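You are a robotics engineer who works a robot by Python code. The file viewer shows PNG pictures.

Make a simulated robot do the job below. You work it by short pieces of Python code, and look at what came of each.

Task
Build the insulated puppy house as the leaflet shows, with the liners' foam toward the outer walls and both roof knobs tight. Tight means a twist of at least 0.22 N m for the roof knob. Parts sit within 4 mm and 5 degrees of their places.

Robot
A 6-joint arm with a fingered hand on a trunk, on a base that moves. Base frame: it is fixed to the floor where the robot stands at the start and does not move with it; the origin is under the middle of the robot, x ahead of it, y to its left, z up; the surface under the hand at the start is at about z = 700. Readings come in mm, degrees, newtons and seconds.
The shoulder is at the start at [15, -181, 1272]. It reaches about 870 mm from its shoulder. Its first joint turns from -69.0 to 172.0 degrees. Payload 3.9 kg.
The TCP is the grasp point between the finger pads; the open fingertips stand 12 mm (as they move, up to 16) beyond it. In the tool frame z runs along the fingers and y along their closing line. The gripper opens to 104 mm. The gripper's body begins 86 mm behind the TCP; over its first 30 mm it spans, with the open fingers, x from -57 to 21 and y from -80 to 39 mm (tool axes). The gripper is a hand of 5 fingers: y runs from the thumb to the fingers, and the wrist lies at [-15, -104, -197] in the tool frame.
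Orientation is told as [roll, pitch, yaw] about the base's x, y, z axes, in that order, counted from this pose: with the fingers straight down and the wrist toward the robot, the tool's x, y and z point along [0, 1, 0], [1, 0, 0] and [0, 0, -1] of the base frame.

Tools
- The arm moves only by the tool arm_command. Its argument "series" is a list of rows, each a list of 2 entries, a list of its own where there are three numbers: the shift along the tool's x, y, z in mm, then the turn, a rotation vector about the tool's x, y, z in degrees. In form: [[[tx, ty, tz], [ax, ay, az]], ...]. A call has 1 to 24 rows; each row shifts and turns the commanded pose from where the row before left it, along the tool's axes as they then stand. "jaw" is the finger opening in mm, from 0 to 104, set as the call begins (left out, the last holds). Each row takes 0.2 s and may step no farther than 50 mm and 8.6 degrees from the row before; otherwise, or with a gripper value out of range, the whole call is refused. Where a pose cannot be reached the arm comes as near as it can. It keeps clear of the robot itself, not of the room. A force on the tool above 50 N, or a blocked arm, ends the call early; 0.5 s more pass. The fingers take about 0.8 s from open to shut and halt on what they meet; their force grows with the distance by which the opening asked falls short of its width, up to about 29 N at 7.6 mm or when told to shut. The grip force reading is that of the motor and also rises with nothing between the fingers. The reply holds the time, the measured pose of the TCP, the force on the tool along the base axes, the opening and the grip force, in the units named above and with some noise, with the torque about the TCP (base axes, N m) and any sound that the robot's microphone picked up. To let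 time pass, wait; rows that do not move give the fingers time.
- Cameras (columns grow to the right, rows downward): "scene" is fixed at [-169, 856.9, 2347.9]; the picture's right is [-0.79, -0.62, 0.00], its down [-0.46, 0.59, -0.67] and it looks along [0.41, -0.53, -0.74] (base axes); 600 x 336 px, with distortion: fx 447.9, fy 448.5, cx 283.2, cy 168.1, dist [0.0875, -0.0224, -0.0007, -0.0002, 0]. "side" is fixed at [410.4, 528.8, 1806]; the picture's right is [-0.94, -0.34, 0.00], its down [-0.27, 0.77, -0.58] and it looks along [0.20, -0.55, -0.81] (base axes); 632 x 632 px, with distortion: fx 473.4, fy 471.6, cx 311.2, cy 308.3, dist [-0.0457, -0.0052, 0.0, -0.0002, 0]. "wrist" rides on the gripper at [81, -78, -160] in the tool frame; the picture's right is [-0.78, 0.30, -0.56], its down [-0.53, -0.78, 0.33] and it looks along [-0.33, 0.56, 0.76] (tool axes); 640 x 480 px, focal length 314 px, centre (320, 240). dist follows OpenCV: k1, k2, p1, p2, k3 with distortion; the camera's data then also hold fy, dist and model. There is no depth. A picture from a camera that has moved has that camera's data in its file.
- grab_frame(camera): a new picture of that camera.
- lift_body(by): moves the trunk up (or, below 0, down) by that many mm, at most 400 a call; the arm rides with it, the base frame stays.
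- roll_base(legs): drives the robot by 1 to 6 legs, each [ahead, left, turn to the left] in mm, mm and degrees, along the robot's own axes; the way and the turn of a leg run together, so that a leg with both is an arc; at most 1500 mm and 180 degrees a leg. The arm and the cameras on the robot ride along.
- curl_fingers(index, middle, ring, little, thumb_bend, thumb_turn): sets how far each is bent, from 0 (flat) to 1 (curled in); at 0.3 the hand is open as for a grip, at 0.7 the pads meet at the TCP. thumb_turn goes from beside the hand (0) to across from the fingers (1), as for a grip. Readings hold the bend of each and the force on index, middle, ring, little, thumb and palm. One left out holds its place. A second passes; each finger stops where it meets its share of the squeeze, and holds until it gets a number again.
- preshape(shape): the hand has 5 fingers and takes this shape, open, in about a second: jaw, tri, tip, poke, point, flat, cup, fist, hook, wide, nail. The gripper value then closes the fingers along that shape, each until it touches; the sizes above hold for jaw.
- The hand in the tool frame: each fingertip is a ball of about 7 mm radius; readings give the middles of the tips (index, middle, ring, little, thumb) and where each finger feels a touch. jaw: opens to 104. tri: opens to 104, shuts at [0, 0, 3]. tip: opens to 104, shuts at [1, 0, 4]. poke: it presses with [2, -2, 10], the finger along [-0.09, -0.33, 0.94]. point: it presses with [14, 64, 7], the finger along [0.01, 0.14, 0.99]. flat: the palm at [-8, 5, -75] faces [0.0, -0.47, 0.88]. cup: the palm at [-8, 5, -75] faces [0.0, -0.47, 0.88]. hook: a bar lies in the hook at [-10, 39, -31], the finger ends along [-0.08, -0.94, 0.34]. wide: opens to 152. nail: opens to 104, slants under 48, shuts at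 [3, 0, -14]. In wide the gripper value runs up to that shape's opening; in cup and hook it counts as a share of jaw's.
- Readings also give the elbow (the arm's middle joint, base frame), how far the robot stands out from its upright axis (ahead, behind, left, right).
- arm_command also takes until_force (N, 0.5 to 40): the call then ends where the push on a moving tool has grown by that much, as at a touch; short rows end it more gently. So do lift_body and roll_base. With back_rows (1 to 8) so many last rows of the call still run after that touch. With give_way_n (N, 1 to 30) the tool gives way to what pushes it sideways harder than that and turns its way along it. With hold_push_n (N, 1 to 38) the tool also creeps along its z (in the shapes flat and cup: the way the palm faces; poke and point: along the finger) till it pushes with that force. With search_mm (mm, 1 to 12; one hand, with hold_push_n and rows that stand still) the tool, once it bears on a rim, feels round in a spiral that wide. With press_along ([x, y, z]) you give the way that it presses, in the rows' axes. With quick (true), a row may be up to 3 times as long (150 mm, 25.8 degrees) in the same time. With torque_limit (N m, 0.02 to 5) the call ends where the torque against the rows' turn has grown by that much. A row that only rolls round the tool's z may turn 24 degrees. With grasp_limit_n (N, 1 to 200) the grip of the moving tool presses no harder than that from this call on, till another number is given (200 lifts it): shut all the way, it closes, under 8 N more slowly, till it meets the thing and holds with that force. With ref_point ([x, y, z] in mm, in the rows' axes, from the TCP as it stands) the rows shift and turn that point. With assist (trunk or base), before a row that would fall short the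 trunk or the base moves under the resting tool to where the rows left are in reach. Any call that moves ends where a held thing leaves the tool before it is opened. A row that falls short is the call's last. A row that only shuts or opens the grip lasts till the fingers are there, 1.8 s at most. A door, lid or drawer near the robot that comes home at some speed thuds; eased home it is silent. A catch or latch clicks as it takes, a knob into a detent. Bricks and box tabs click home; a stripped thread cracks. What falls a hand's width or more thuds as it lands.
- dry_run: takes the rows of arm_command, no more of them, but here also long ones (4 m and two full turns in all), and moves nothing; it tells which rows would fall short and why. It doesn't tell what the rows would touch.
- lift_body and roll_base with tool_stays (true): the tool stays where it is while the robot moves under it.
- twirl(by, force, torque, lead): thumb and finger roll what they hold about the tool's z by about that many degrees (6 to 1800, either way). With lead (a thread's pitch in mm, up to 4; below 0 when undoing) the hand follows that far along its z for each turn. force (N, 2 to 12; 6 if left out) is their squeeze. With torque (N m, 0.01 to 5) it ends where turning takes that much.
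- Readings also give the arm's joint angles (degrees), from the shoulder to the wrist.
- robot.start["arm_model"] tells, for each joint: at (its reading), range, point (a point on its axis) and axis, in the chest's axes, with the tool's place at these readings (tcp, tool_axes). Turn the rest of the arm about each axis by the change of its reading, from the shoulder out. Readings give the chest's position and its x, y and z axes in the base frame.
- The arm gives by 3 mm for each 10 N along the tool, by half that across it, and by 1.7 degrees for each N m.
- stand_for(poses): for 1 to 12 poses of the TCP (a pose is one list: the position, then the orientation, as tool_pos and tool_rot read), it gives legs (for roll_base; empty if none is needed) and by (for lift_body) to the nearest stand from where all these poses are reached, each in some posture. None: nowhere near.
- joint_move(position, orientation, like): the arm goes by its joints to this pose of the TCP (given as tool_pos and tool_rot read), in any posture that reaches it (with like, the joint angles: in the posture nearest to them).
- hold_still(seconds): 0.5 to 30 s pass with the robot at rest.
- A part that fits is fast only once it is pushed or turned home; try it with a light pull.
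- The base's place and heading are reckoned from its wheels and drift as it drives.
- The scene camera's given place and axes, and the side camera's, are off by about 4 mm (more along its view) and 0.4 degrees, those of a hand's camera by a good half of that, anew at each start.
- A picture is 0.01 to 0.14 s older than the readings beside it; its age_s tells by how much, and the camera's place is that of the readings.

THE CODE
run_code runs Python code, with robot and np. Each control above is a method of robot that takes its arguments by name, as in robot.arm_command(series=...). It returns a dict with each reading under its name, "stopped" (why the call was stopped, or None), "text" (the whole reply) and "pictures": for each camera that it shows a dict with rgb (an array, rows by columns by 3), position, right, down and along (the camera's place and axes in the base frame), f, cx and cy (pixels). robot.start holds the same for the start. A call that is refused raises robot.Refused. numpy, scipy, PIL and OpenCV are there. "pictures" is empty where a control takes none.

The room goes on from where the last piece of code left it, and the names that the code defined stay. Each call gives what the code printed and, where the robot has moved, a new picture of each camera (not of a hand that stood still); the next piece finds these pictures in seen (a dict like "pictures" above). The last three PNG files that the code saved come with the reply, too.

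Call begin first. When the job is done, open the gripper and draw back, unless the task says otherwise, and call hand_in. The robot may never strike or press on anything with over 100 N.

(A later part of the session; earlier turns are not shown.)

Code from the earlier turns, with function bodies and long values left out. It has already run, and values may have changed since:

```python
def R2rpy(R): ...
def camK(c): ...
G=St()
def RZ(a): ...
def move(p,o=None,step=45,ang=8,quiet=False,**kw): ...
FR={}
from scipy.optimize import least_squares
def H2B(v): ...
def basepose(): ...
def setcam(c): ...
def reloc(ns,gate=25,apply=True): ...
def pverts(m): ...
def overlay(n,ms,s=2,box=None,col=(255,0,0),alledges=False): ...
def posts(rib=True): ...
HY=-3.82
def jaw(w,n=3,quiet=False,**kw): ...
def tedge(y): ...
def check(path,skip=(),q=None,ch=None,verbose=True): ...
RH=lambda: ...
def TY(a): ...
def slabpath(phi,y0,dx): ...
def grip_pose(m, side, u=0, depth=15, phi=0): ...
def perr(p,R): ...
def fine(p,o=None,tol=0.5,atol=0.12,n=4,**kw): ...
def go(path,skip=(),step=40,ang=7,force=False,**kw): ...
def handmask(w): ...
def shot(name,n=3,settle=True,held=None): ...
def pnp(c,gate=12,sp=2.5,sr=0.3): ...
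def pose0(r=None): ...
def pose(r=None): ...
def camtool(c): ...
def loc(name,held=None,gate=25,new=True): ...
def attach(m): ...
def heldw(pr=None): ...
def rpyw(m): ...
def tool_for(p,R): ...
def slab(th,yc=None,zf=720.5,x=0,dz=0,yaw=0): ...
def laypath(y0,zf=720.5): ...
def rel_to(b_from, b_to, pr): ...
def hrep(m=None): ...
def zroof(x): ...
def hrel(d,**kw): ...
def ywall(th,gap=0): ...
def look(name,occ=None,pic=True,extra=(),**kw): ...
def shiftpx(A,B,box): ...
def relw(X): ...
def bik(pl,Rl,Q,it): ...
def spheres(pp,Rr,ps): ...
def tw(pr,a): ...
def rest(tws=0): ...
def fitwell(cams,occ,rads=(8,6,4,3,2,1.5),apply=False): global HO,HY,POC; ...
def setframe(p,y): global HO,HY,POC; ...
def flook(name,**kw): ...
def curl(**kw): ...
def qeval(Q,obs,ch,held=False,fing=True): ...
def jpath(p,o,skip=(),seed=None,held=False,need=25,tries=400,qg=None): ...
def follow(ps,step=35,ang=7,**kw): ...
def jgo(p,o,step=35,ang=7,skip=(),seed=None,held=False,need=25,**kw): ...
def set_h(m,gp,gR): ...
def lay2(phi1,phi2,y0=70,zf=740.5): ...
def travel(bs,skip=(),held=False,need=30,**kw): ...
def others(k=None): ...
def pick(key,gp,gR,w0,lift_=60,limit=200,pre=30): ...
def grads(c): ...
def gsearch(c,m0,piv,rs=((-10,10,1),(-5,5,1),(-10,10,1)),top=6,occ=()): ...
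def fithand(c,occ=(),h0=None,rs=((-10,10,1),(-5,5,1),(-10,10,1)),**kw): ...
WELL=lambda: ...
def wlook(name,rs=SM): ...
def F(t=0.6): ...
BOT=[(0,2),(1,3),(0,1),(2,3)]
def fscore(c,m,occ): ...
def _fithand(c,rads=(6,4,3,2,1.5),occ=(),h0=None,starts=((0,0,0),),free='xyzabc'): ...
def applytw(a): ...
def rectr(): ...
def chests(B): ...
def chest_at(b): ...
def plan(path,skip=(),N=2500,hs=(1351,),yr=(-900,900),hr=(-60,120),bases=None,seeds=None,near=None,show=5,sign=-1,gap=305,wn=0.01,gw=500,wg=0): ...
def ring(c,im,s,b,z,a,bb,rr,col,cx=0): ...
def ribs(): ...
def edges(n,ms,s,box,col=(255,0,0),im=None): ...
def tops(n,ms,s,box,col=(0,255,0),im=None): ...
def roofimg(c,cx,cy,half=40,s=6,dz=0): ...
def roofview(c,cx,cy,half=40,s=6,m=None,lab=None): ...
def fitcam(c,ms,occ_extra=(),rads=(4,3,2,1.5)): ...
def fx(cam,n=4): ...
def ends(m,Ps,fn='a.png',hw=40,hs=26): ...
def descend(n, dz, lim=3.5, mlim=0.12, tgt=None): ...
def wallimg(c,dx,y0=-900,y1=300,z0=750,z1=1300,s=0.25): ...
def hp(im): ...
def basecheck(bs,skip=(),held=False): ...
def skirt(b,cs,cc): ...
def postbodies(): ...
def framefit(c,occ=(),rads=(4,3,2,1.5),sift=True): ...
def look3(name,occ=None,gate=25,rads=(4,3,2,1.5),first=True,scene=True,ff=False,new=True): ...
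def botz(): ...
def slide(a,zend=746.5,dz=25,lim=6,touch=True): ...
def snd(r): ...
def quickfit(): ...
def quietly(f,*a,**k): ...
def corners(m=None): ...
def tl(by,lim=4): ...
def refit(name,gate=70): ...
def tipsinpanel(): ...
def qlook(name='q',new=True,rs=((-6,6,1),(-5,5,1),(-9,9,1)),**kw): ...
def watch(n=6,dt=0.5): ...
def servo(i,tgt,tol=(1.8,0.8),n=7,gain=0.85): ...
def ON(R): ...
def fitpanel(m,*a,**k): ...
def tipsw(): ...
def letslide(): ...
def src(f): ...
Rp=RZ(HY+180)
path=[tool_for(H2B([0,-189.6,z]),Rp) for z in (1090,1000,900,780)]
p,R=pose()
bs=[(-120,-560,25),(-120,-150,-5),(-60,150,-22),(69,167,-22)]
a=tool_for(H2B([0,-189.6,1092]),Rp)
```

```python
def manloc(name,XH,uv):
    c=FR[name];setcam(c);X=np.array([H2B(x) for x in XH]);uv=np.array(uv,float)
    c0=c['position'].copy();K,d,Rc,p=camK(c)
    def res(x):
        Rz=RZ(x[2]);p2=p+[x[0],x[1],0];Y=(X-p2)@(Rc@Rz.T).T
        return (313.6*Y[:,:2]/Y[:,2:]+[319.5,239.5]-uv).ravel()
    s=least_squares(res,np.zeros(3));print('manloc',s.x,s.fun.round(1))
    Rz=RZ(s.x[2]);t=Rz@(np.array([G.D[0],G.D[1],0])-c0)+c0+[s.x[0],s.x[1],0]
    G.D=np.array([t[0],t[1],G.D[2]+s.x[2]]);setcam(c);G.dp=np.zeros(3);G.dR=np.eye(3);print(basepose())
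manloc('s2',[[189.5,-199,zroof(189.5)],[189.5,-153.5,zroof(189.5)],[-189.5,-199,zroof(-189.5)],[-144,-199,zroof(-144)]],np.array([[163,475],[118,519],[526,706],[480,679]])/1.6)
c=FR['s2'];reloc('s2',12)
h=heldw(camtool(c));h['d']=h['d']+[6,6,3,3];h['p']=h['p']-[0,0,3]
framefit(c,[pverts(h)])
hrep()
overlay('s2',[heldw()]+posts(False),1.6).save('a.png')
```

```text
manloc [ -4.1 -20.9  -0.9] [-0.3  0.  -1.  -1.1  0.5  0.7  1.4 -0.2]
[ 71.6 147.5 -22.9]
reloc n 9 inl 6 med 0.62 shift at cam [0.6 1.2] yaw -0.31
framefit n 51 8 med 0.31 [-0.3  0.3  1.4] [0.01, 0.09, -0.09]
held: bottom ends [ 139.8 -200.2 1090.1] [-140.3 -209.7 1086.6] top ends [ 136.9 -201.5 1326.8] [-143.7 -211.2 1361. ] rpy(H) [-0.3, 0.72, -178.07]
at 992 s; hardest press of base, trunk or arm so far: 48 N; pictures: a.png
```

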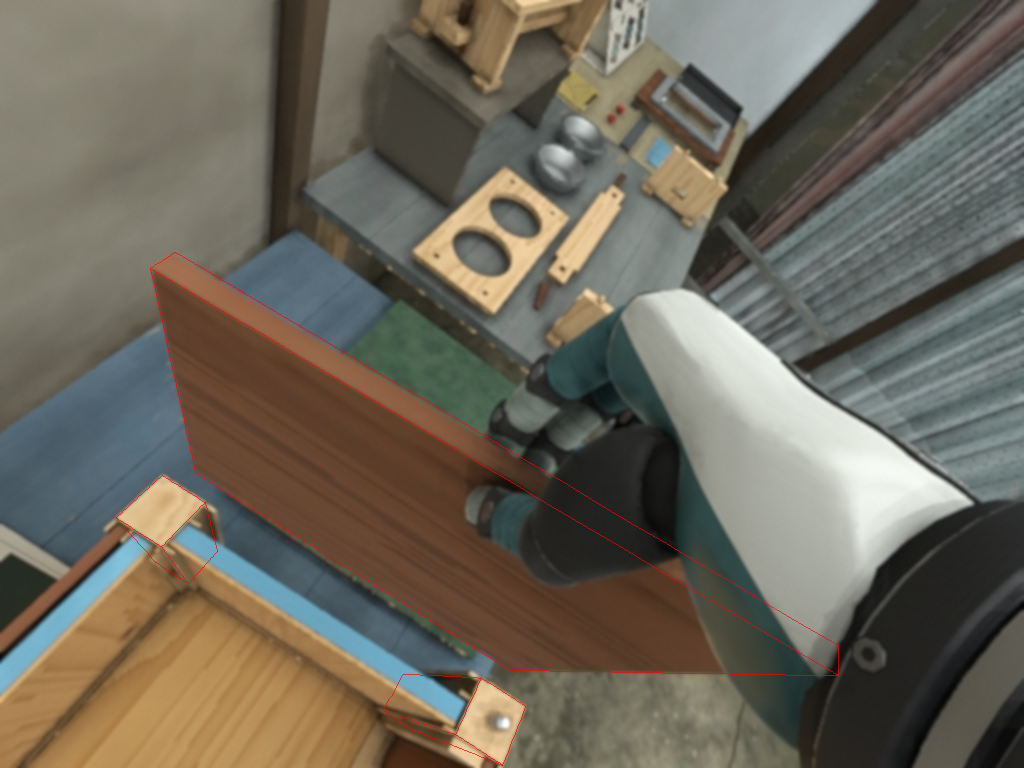

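```python
_loc=loc
G.nosift=True
def loc(name,held=None,gate=25,new=True):
    if not getattr(G,'nosift',False): return _loc(name,held,gate,new)
    c=shot(name,held=held) if new else FR[name]
    setcam(c);p,R=camtool(c);c['tool']=(p,R);G.dp=np.zeros(3);G.dR=np.eye(3);return c
G.skip=BOT
m=qlook()
a=tool_for(H2B([0,-189.6,1040]),Rp)
print(check([a]))
move(a[0],a[1],step=10,ang=2,until_force=4)
m=qlook()
ends(m,[[-142,-189.6,1024],[142,-189.6,984]])
```

```text
ends [ 137.2 -203.6 1088.5] [-143.1 -208.9 1086.5] rpy [0.03, 0.41, -178.93] pin [  2.4   1.2 243.6] sc 82 F [-0.03, -0.48, -3.51]
    [ 562.5 -471.7 1283.6] q [ 79.   7.   0.  43. -25. -91.  52.] ok True marg 24 det 1.13 clr 220 ('stud1', 2)
True
t 996.5 pos [ 559.6 -471.9 1283.5] H [  -5.3 -191.2 1283.5] rot [  9.9  -1.9 -85. ] F [-0.5, -0.3, -3.2] M [0.04, 0.01, -0.01] open 4.1 gf 17.7 ff [9.7, 1.8, 2.2, 0.1, 13.4, 0.0] J [ 80   7   0  42 -25 -90  52] | stop: None
  ends [ 137.7 -191.  1041.3] [-142.5 -194.9 1041.1] rpy [0.38, 0.04, -179.19] pin [  2.    1.3 243.6] sc 78 F [0.34, 0.5, -3.6]
at 998 s; hardest press of base, trunk or arm so far: 48 N; pictures: scene, wrist, side, a.png
```

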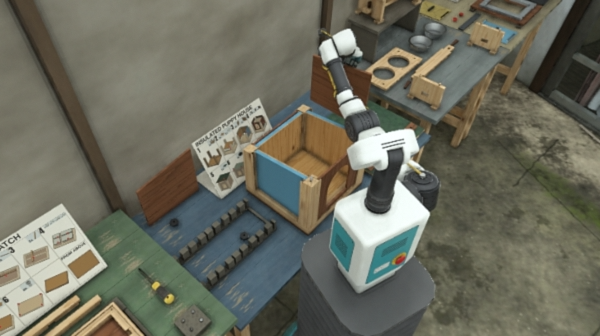

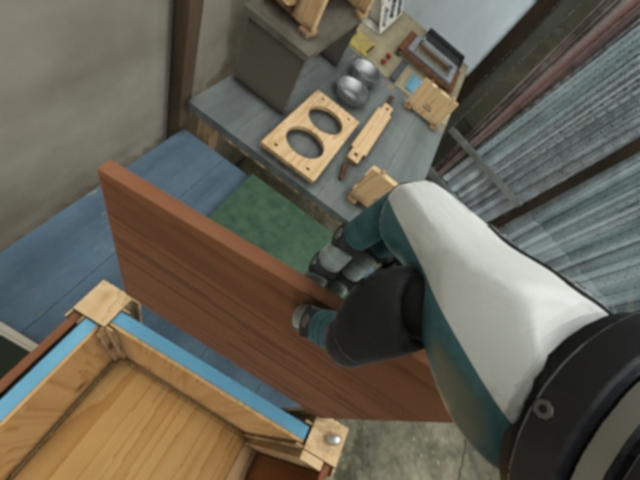

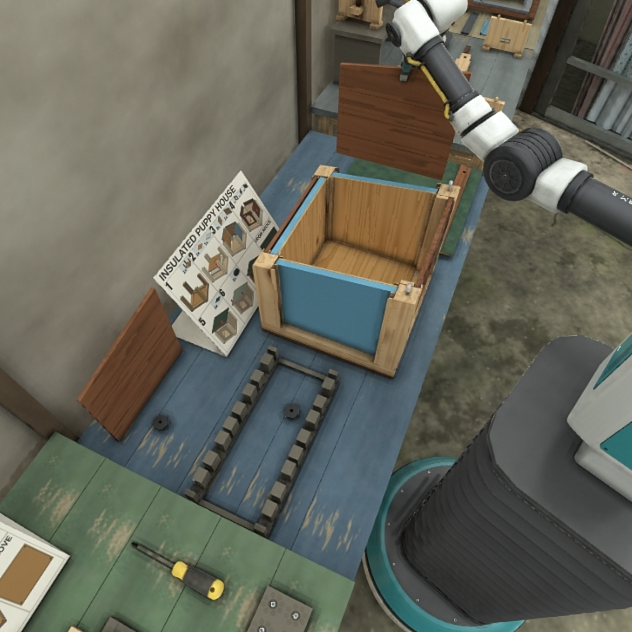

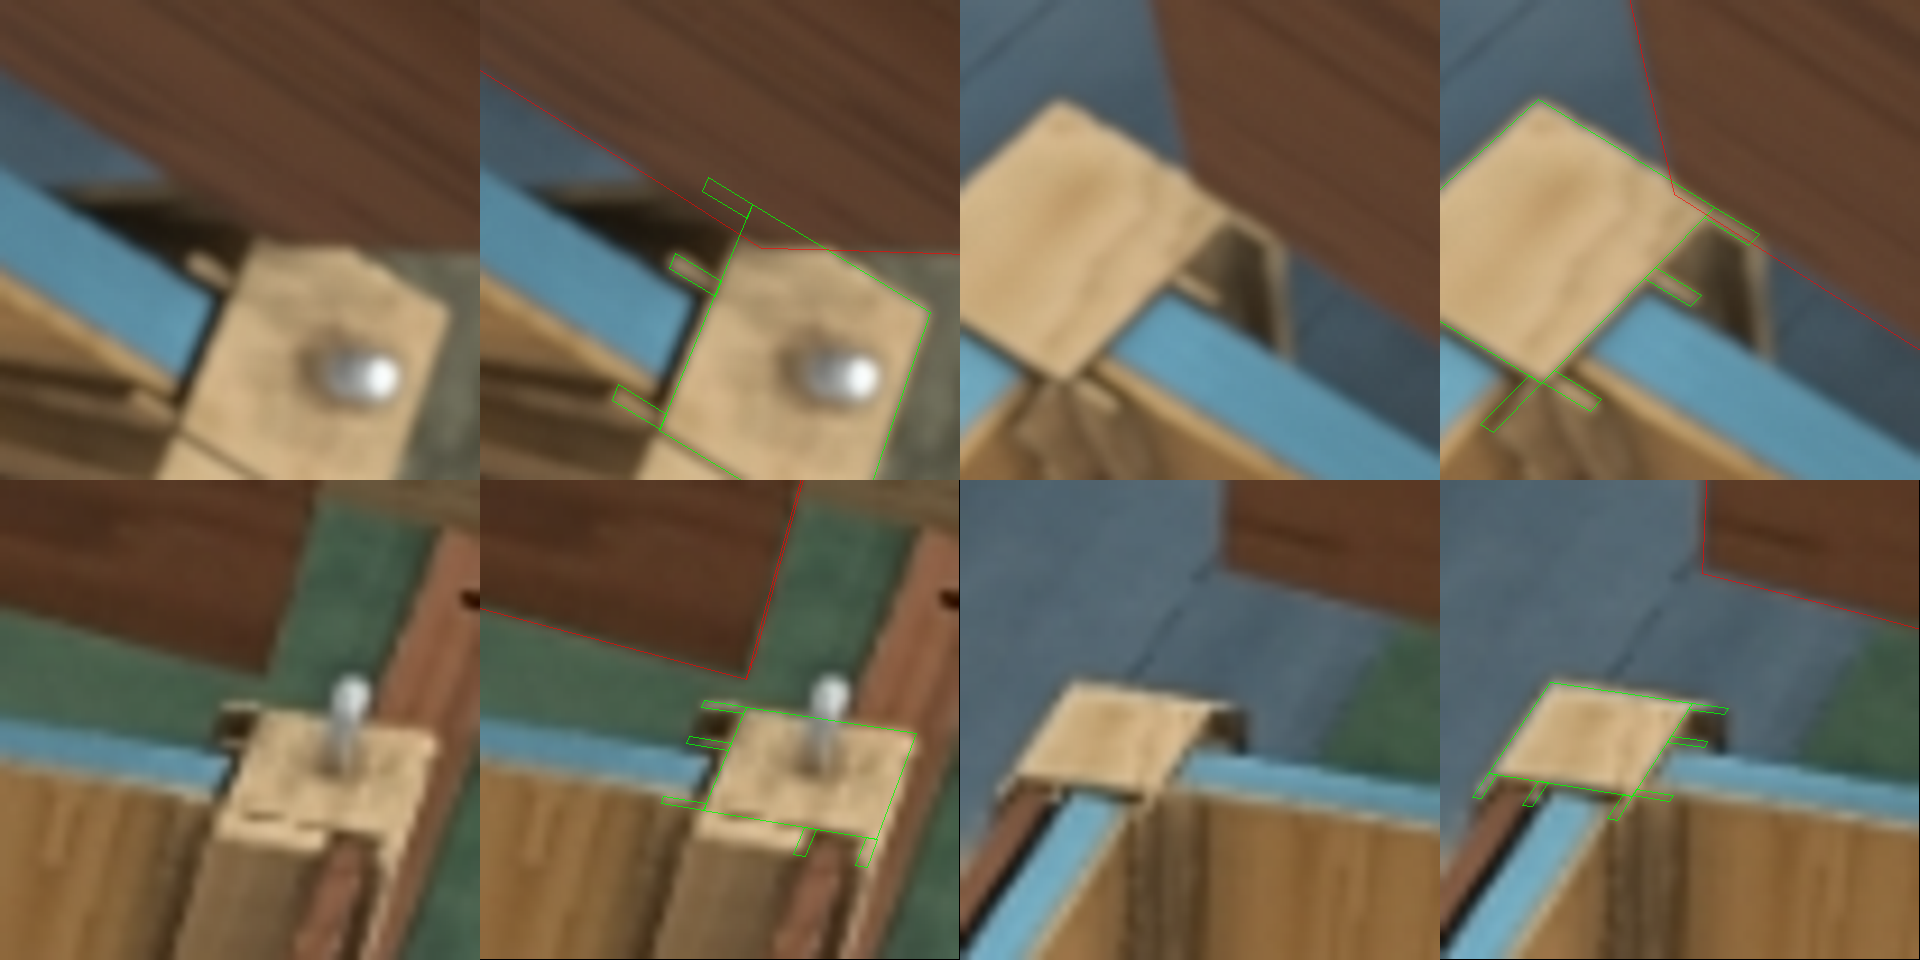

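```python
a=tool_for(H2B([0,-189.6,1034]),Rp)
move(a[0],a[1],step=3,ang=0.5,until_force=4,quiet=True)
print(servo(1,[-139.5,-189.6,1030],tol=(1.8,0.7)))
ends(G.m,[[-142,-189.6,1024],[142,-189.6,984]])
```

```text
ends [ 146.  -183.5 1037.2] [-134.  -195.2 1032.1] rpy [0.08, 1.04, -177.61] pin [  4.5   1.2 243.7] sc 75 F [0.15, 0.25, -3.5]
  ends [ 140.6 -181.4 1033.2] [-139.5 -190.4 1030.9] rpy [0.12, 0.48, -178.16] pin [  4.3   1.5 243.2] sc 78 F [-0.23, -0.04, -3.51]
  ends [ 139.8 -180.9 1032.5] [-140.4 -190.8 1031. ] rpy [0.36, 0.31, -177.97] pin [  3.4   1.7 243.2] sc 79 F [0.05, 0.35, -3.71]
  ends [ 140.9 -183.2 1032.4] [-139.4 -187.5 1030.7] rpy [0.2, 0.35, -179.13] pin [  3.3   1.6 243.3] sc 81 F [0.07, 0.04, -3.83]
  ends [ 140.1 -184.8 1031.1] [-140.2 -188.1 1029.2] rpy [0.04, 0.38, -179.34] pin [  3.6   1.4 243.4] sc 73 F [-0.17, 0.22, -3.91]
  ends [ 138.9 -186.  1030.6] [-141.4 -186.5 1030.7] rpy [-0.06, -0.02, -179.9] pin [  2.6   1.3 243.5] sc 78 F [0.58, -0.2, -3.5]
  ends [ 140.8 -188.7 1029.6] [-139.5 -190.5 1029.6] rpy [0.02, 0.01, -179.62] pin [  2.9   1.2 243.8] sc 77 F [-0.04, 0.02, -3.72]
False
at 1012 s; hardest press of base, trunk or arm so far: 48 N; pictures: scene, wrist, side, a.png
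```

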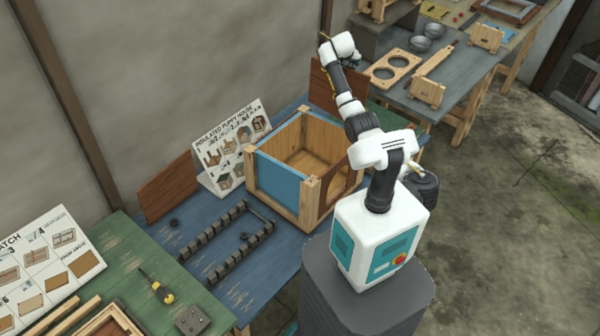

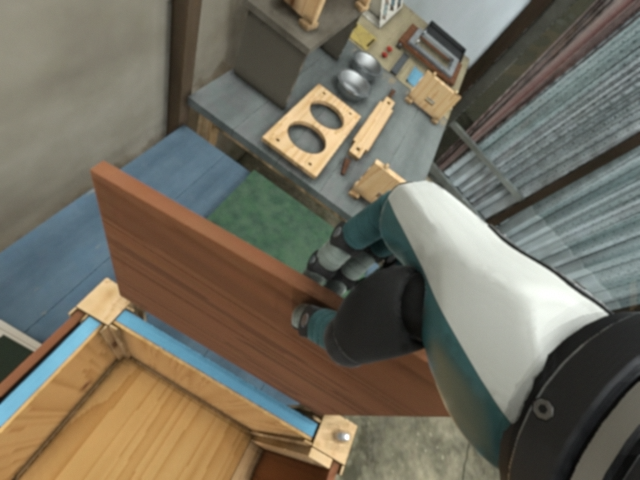

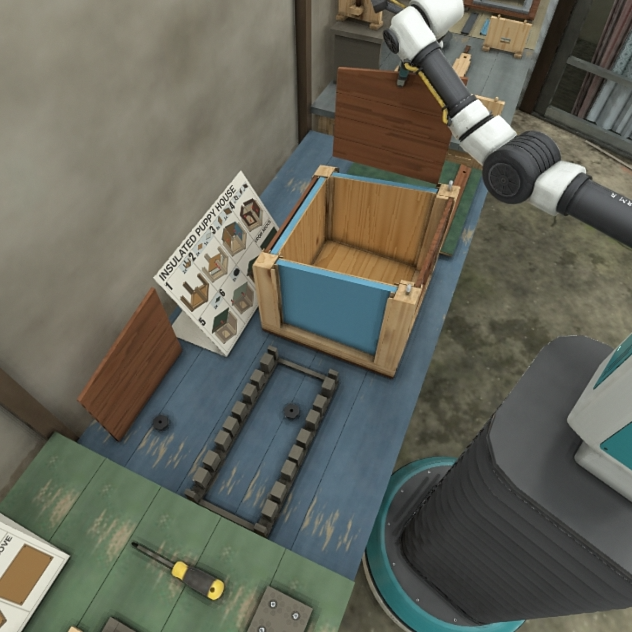

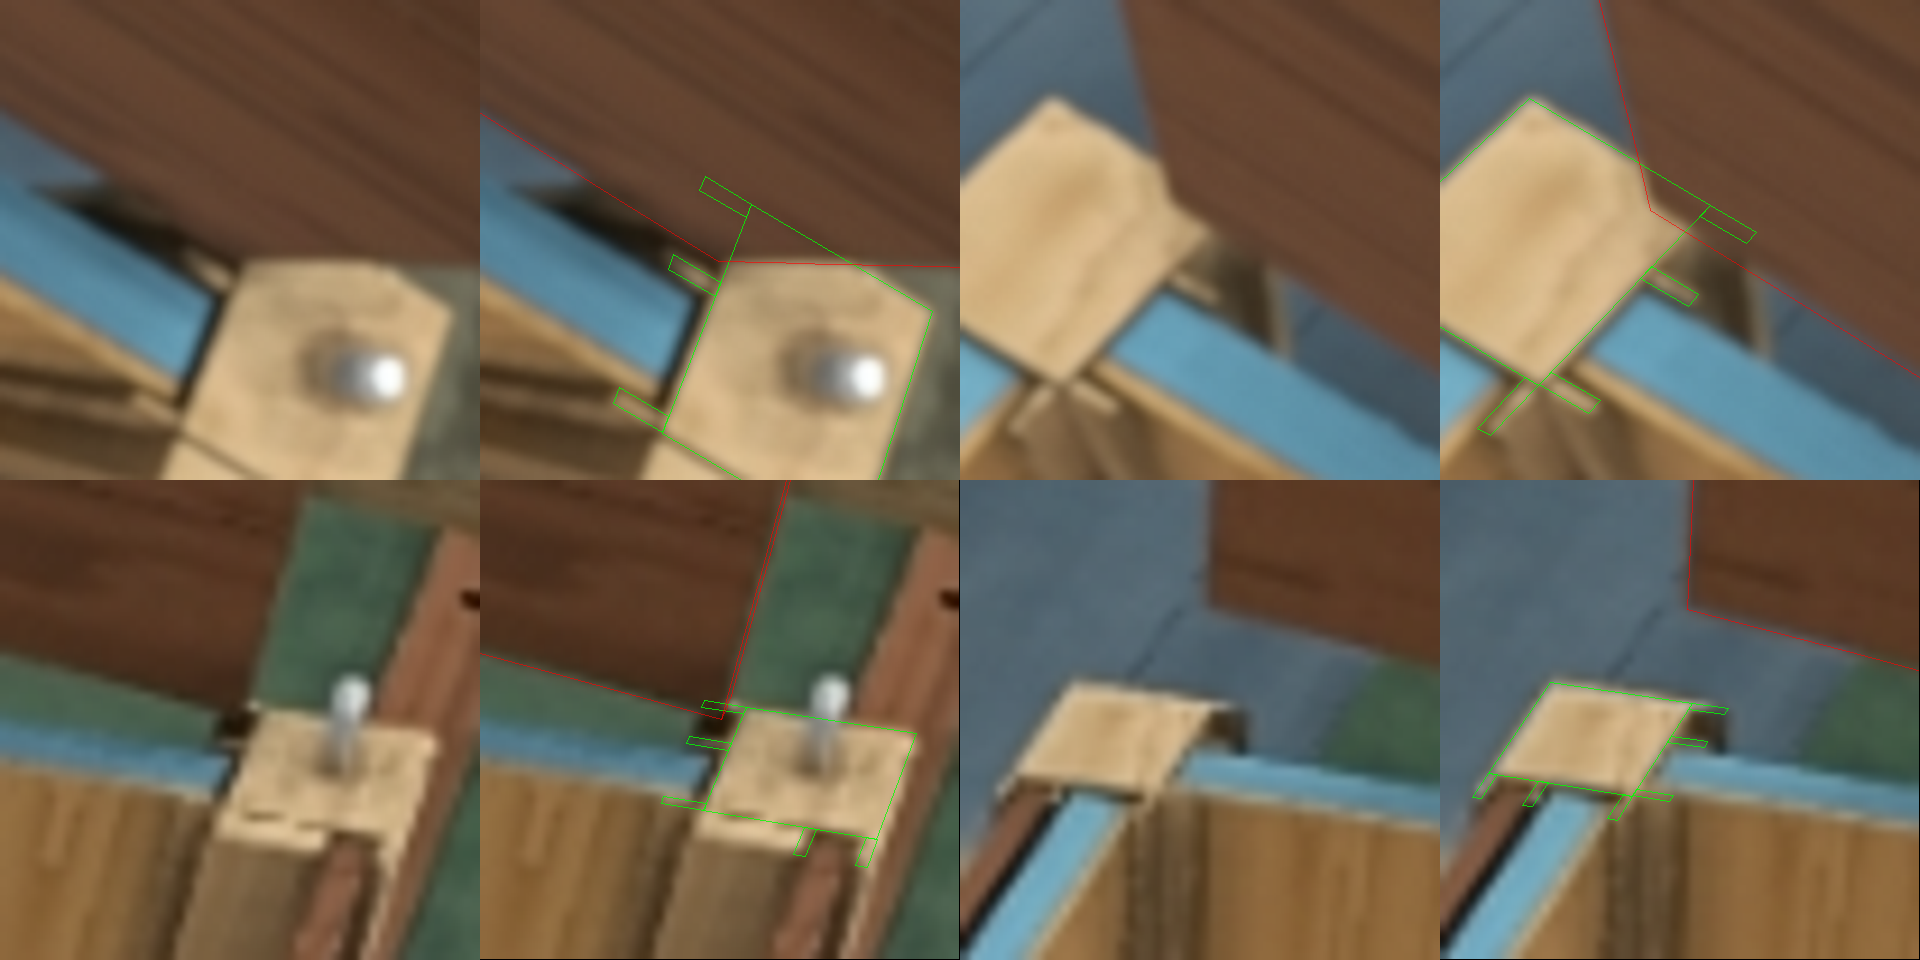

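```python
ok=servo(1,[-139.5,-189.6,1030],tol=(1.8,0.8),gain=0.6,n=6);print(ok)
if ok:
    r=tl(-14,lim=3)
    m=qlook()
ends(G.m,[[-142,-189.6,1024],[142,-189.6,984]])
```

```text
ends [ 145.1 -186.4 1032.6] [-135.1 -191.1 1028.4] rpy [-0.04, 0.87, -179.05] pin [  2.8   1.3 243.6] sc 78 F [-0.04, 0.1, -3.39]
  ends [ 142.  -184.  1033.1] [-138.3 -189.2 1029.6] rpy [-0.2, 0.71, -178.94] pin [  2.7   1.3 243.6] sc 83 F [0.23, -0.3, -3.7]
True
trunk -14 z 1267.0 F [0.6, 0.6, -1.4] STOP
  ends [ 137.  -187.  1022.4] [-143.3 -182.  1025.3] rpy [-0.81, -0.6, 178.98] pin [  2.9   0.8 243.3] sc 86 F [0.36, 0.04, -2.59]
at 1017 s; hardest press of base, trunk or arm so far: 48 N; pictures: scene, wrist, side, a.png
```

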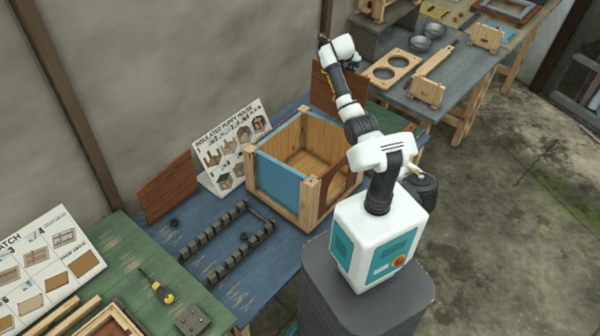

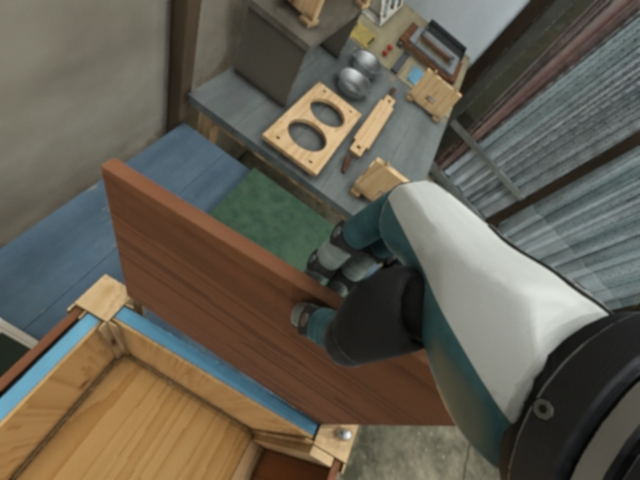

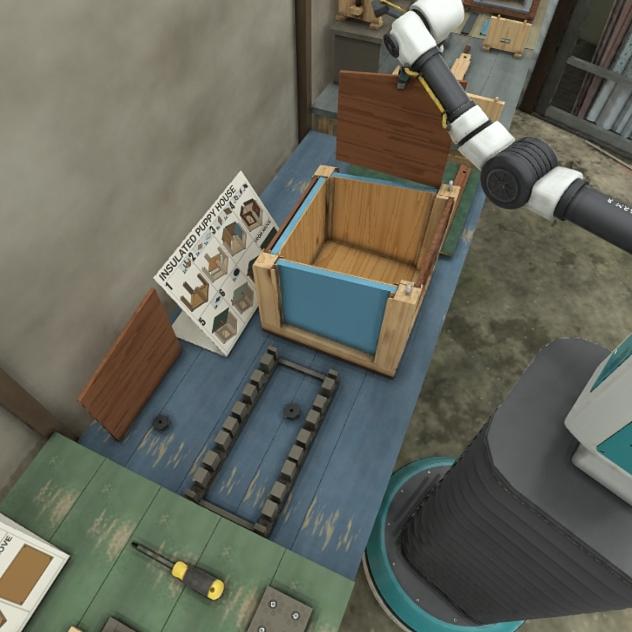

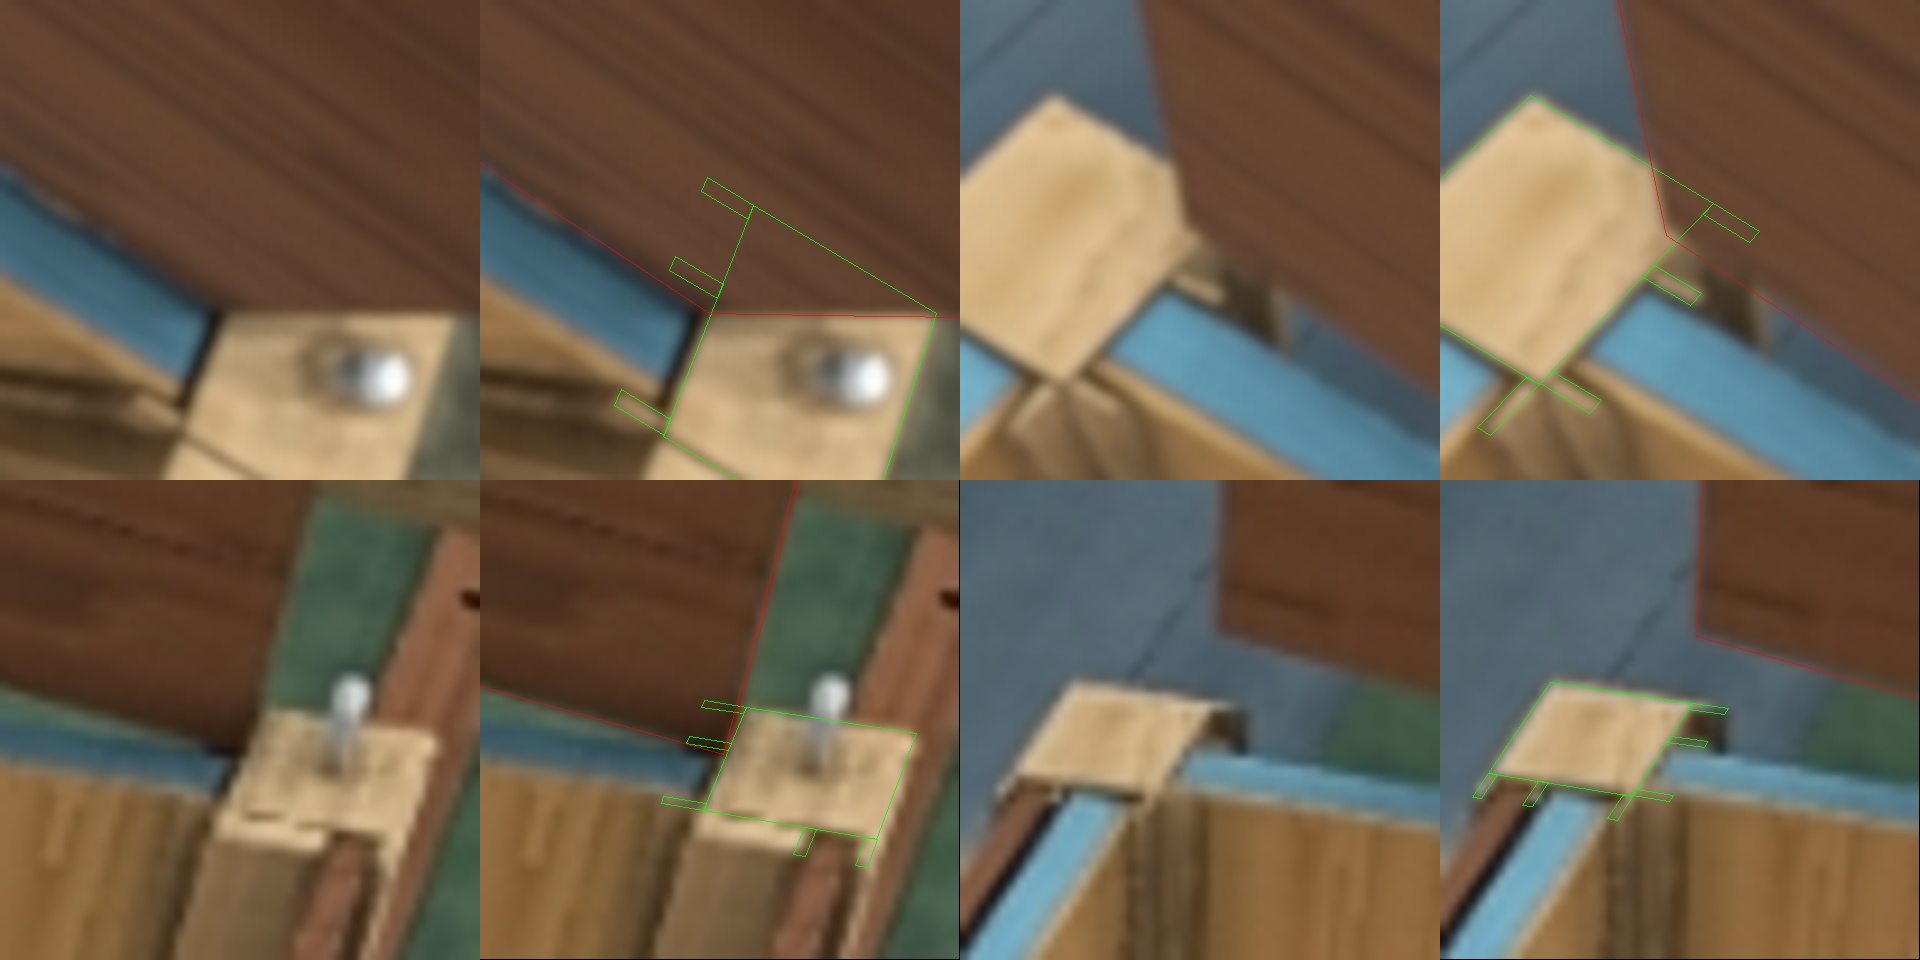

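```python
tl(9,lim=5)
watch(5)
jaw(0,3,quiet=True,grasp_limit_n=13)
watch(6)
```

```text
trunk 9 z 1275.7 F [0.3, 0.4, -2.9] 
1018.7 [-1.33, -0.08, -179.66] [8.4, 2.6, 2.0, 0.0, 12.8, 0.1] 4.5 [0.01, 0.01, -0.05]
1019.2 [-0.98, 0.09, -179.55] [8.1, 2.6, 1.8, 0.1, 12.5, 0.1] 4.5 [-0.01, 0.0, -0.03]
1019.7 [-0.89, 0.14, -179.56] [8.2, 2.5, 1.9, 0.1, 12.6, 0.0] 4.5 [0.0, 0.03, 0.01]
1020.2 [-0.75, 0.16, -179.58] [8.1, 2.6, 2.0, 0.0, 12.6, 0.0] 4.5 [-0.05, -0.03, -0.04]
1020.7 [-0.79, 0.12, -179.57] [8.1, 2.5, 1.9, 0.0, 12.4, 0.1] 4.5 [0.0, -0.01, 0.01]
1021.9 [0.39, 0.02, -179.74] [6.4, 2.2, 1.4, 0.0, 10.1, 0.0] 3.3 [-0.02, -0.01, 0.02]
1022.4 [0.35, -0.27, -179.78] [6.4, 2.1, 1.4, 0.0, 10.1, 0.0] 3.3 [-0.02, 0.01, -0.05]
1022.9 [0.35, -0.35, -179.77] [6.4, 2.2, 1.4, 0.0, 10.0, 0.0] 3.3 [0.0, -0.02, 0.02]
1023.5 [0.35, -0.4, -179.76] [6.4, 2.3, 1.5, 0.0, 10.0, 0.1] 3.3 [-0.03, -0.02, -0.02]
1024.0 [0.35, -0.38, -179.77] [6.4, 2.3, 1.3, 0.0, 10.1, 0.0] 3.3 [0.0, 0.0, 0.03]
1024.5 [0.36, -0.32, -179.78] [6.5, 2.2, 1.4, 0.0, 10.1, 0.0] 3.3 [0.0, 0.0, 0.0]
at 1024 s; hardest press of base, trunk or arm so far: 48 N; pictures: scene, wrist, side
```

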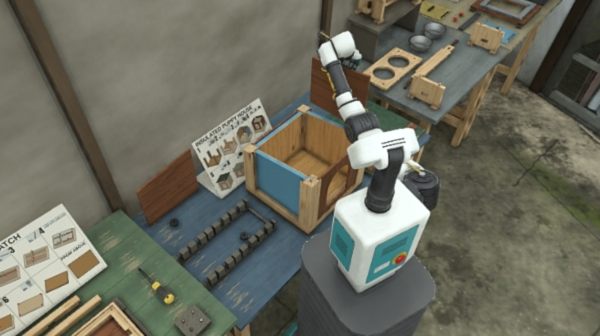

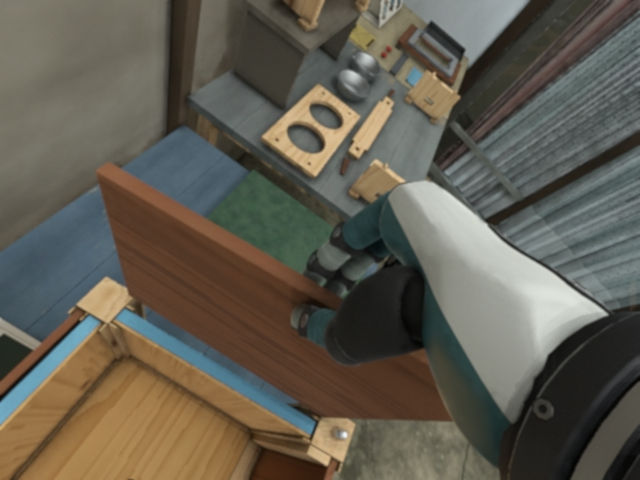

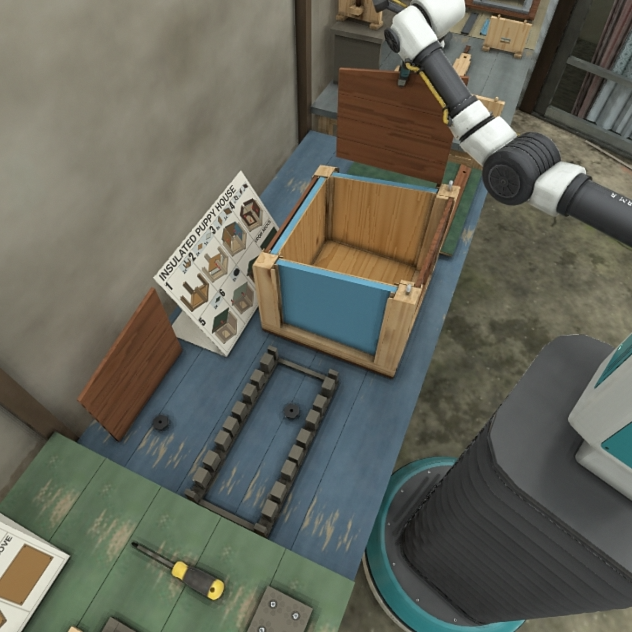

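```python
ok=servo(1,[-139.5,-189.6,1029],tol=(1.8,0.8),gain=0.7,n=8);print(ok)
if ok:
    r=tl(-14,lim=3)
    m=qlook()
ends(G.m,[[-142,-189.6,1024],[142,-189.6,984]])
```

```text
ends [ 137.  -188.9 1030.7] [-143.3 -190.5 1033. ] rpy [0.49, -0.47, -179.66] pin [  2.5   1.5 243.9] sc 79 F [-0.09, -0.3, -3.89]
  ends [ 140.8 -186.5 1028.2] [-139.4 -190.7 1029.7] rpy [0.39, -0.32, -179.13] pin [  2.8   1.4 243.9] sc 80 F [0.06, -0.15, -3.78]
  ends [ 141.7 -184.4 1028.7] [-138.6 -189.4 1028.2] rpy [-0.04, 0.12, -178.99] pin [  3.2   1.3 244.1] sc 80 F [0.11, -0.32, -3.92]
True
trunk -14 z 1267.9 F [0.7, 0.5, -1.5] STOP
  ends [ 141.2 -186.  1024. ] [-139.1 -188.2 1024.6] rpy [0.17, -0.1, -179.55] pin [  3.1   1.3 243.6] sc 81 F [-0.53, 0.03, -3.31]
at 1032 s; hardest press of base, trunk or arm so far: 48 N; pictures: scene, wrist, side, a.png
```

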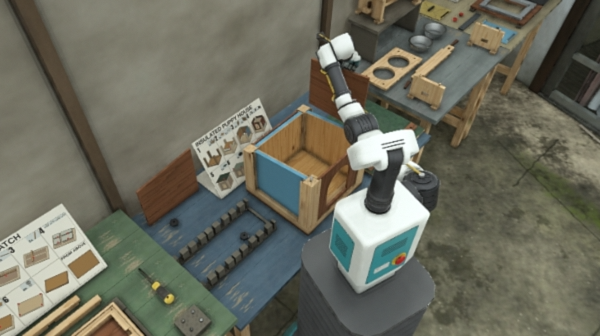

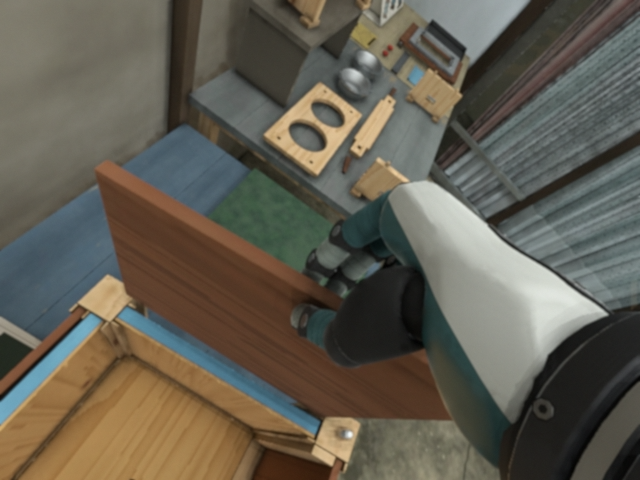

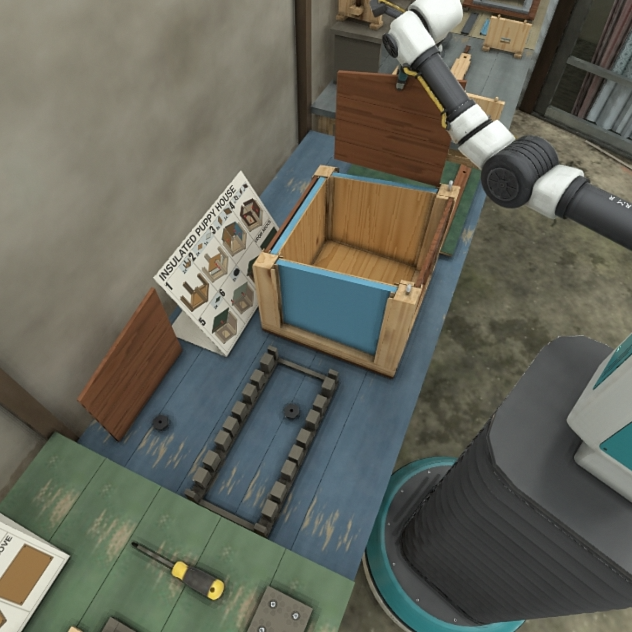

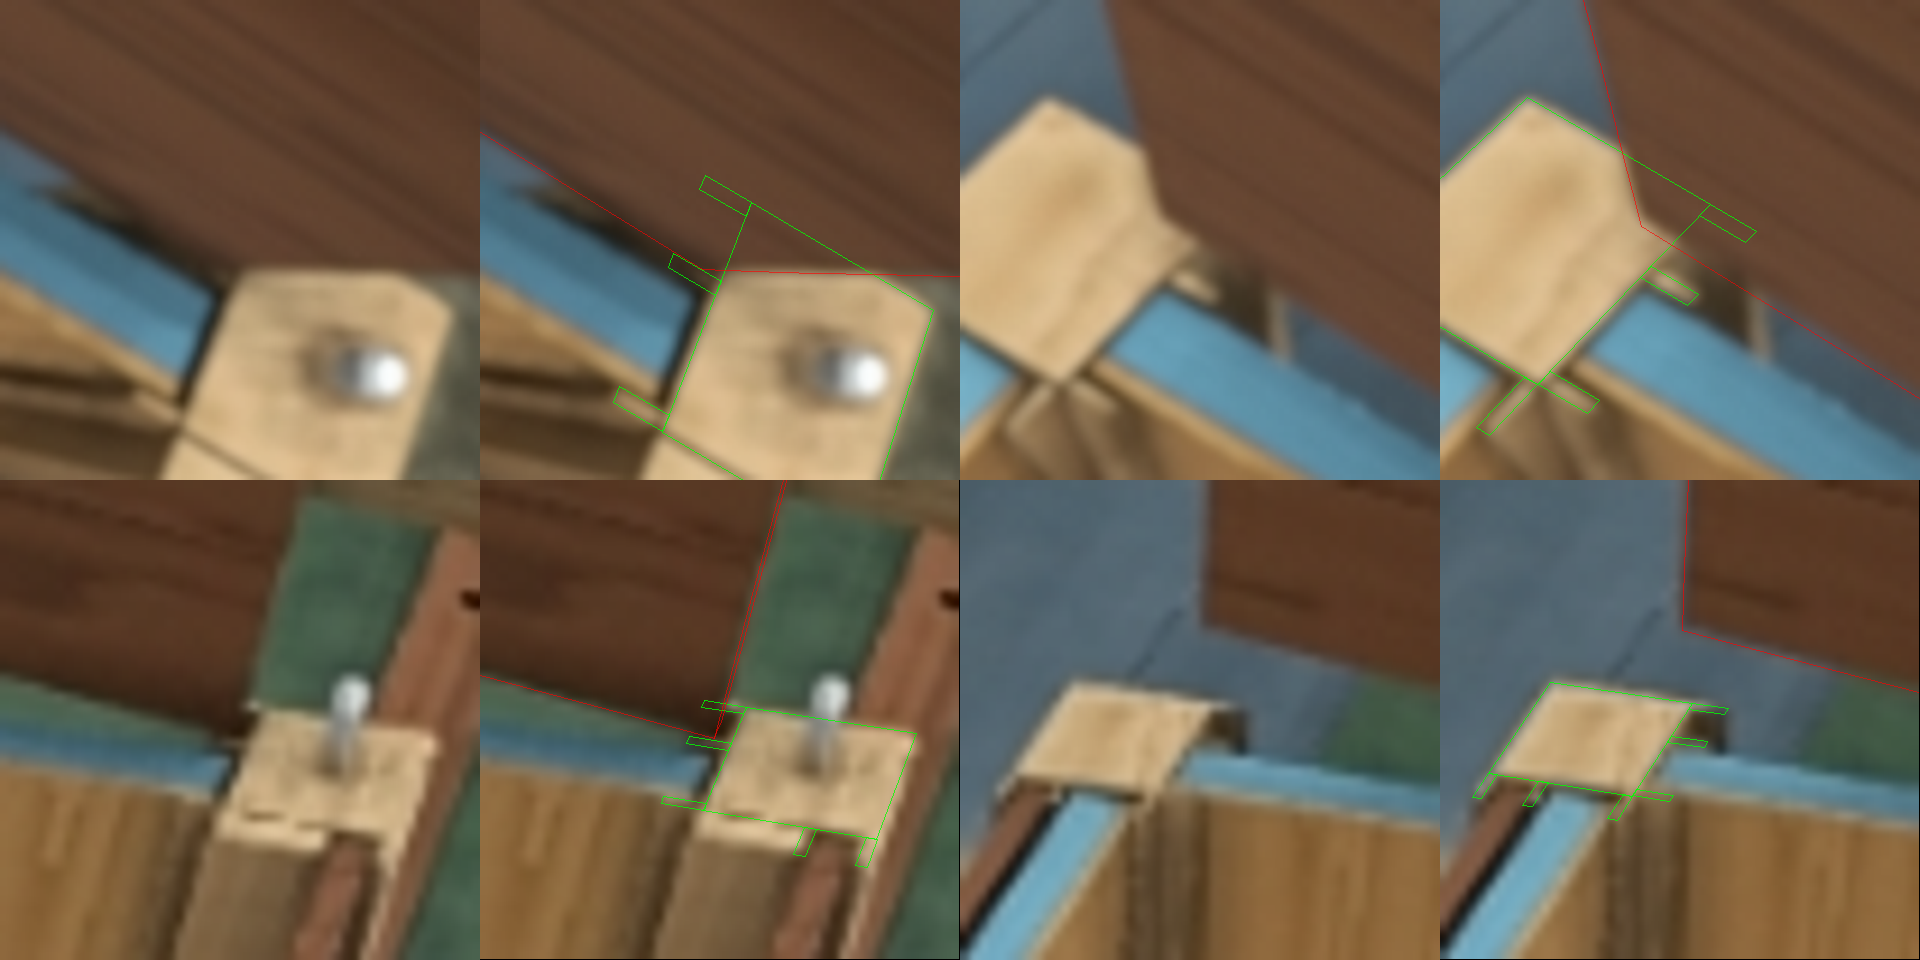

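```python
tl(3,lim=5)
ok=servo(1,[-139.5,-190.4,1027.5],tol=(2,0.6),gain=0.7,n=8);print(ok)
if ok:
    r=tl(-14,lim=3)
    m=qlook()
ends(G.m,[[-142,-189.6,1024],[142,-189.6,984]])
```

```text
trunk 3 z 1270.4 F [0.2, -0.3, -3.1] 
  ends [ 138.9 -188.8 1025.4] [-141.3 -182.9 1029.4] rpy [-0.15, -0.81, 178.8] pin [  3.4   1.3 243.3] sc 79 F [-0.08, 0.07, -3.54]
  ends [ 140.4 -191.3 1022.6] [-139.9 -191.6 1026.3] rpy [-0.03, -0.75, -179.95] pin [  2.9   1.4 243.8] sc 79 F [-0.09, 0.28, -3.42]
  ends [ 141.3 -192.2 1023.5] [-139.  -191.5 1026.7] rpy [0.31, -0.66, 179.85] pin [  3.5   1.3 244. ] sc 74 F [-0.22, -0.01, -3.48]
  ends [ 140.5 -190.6 1024. ] [-139.8 -190.3 1027.3] rpy [0.24, -0.67, 179.94] pin [  3.3   1.3 244. ] sc 78 F [-0.01, -0.27, -3.66]
True
trunk -14 z 1257.0 F [0.2, 0.2, -3.7] 
  ends [ 140.5 -189.7 1012.1] [-139.8 -190.  1014.4] rpy [0.04, -0.46, -179.93] pin [  2.9   1.3 243.9] sc 82 F [0.07, 0.14, -3.4]
at 1041 s; hardest press of base, trunk or arm so far: 48 N; pictures: scene, wrist, side, a.png
```

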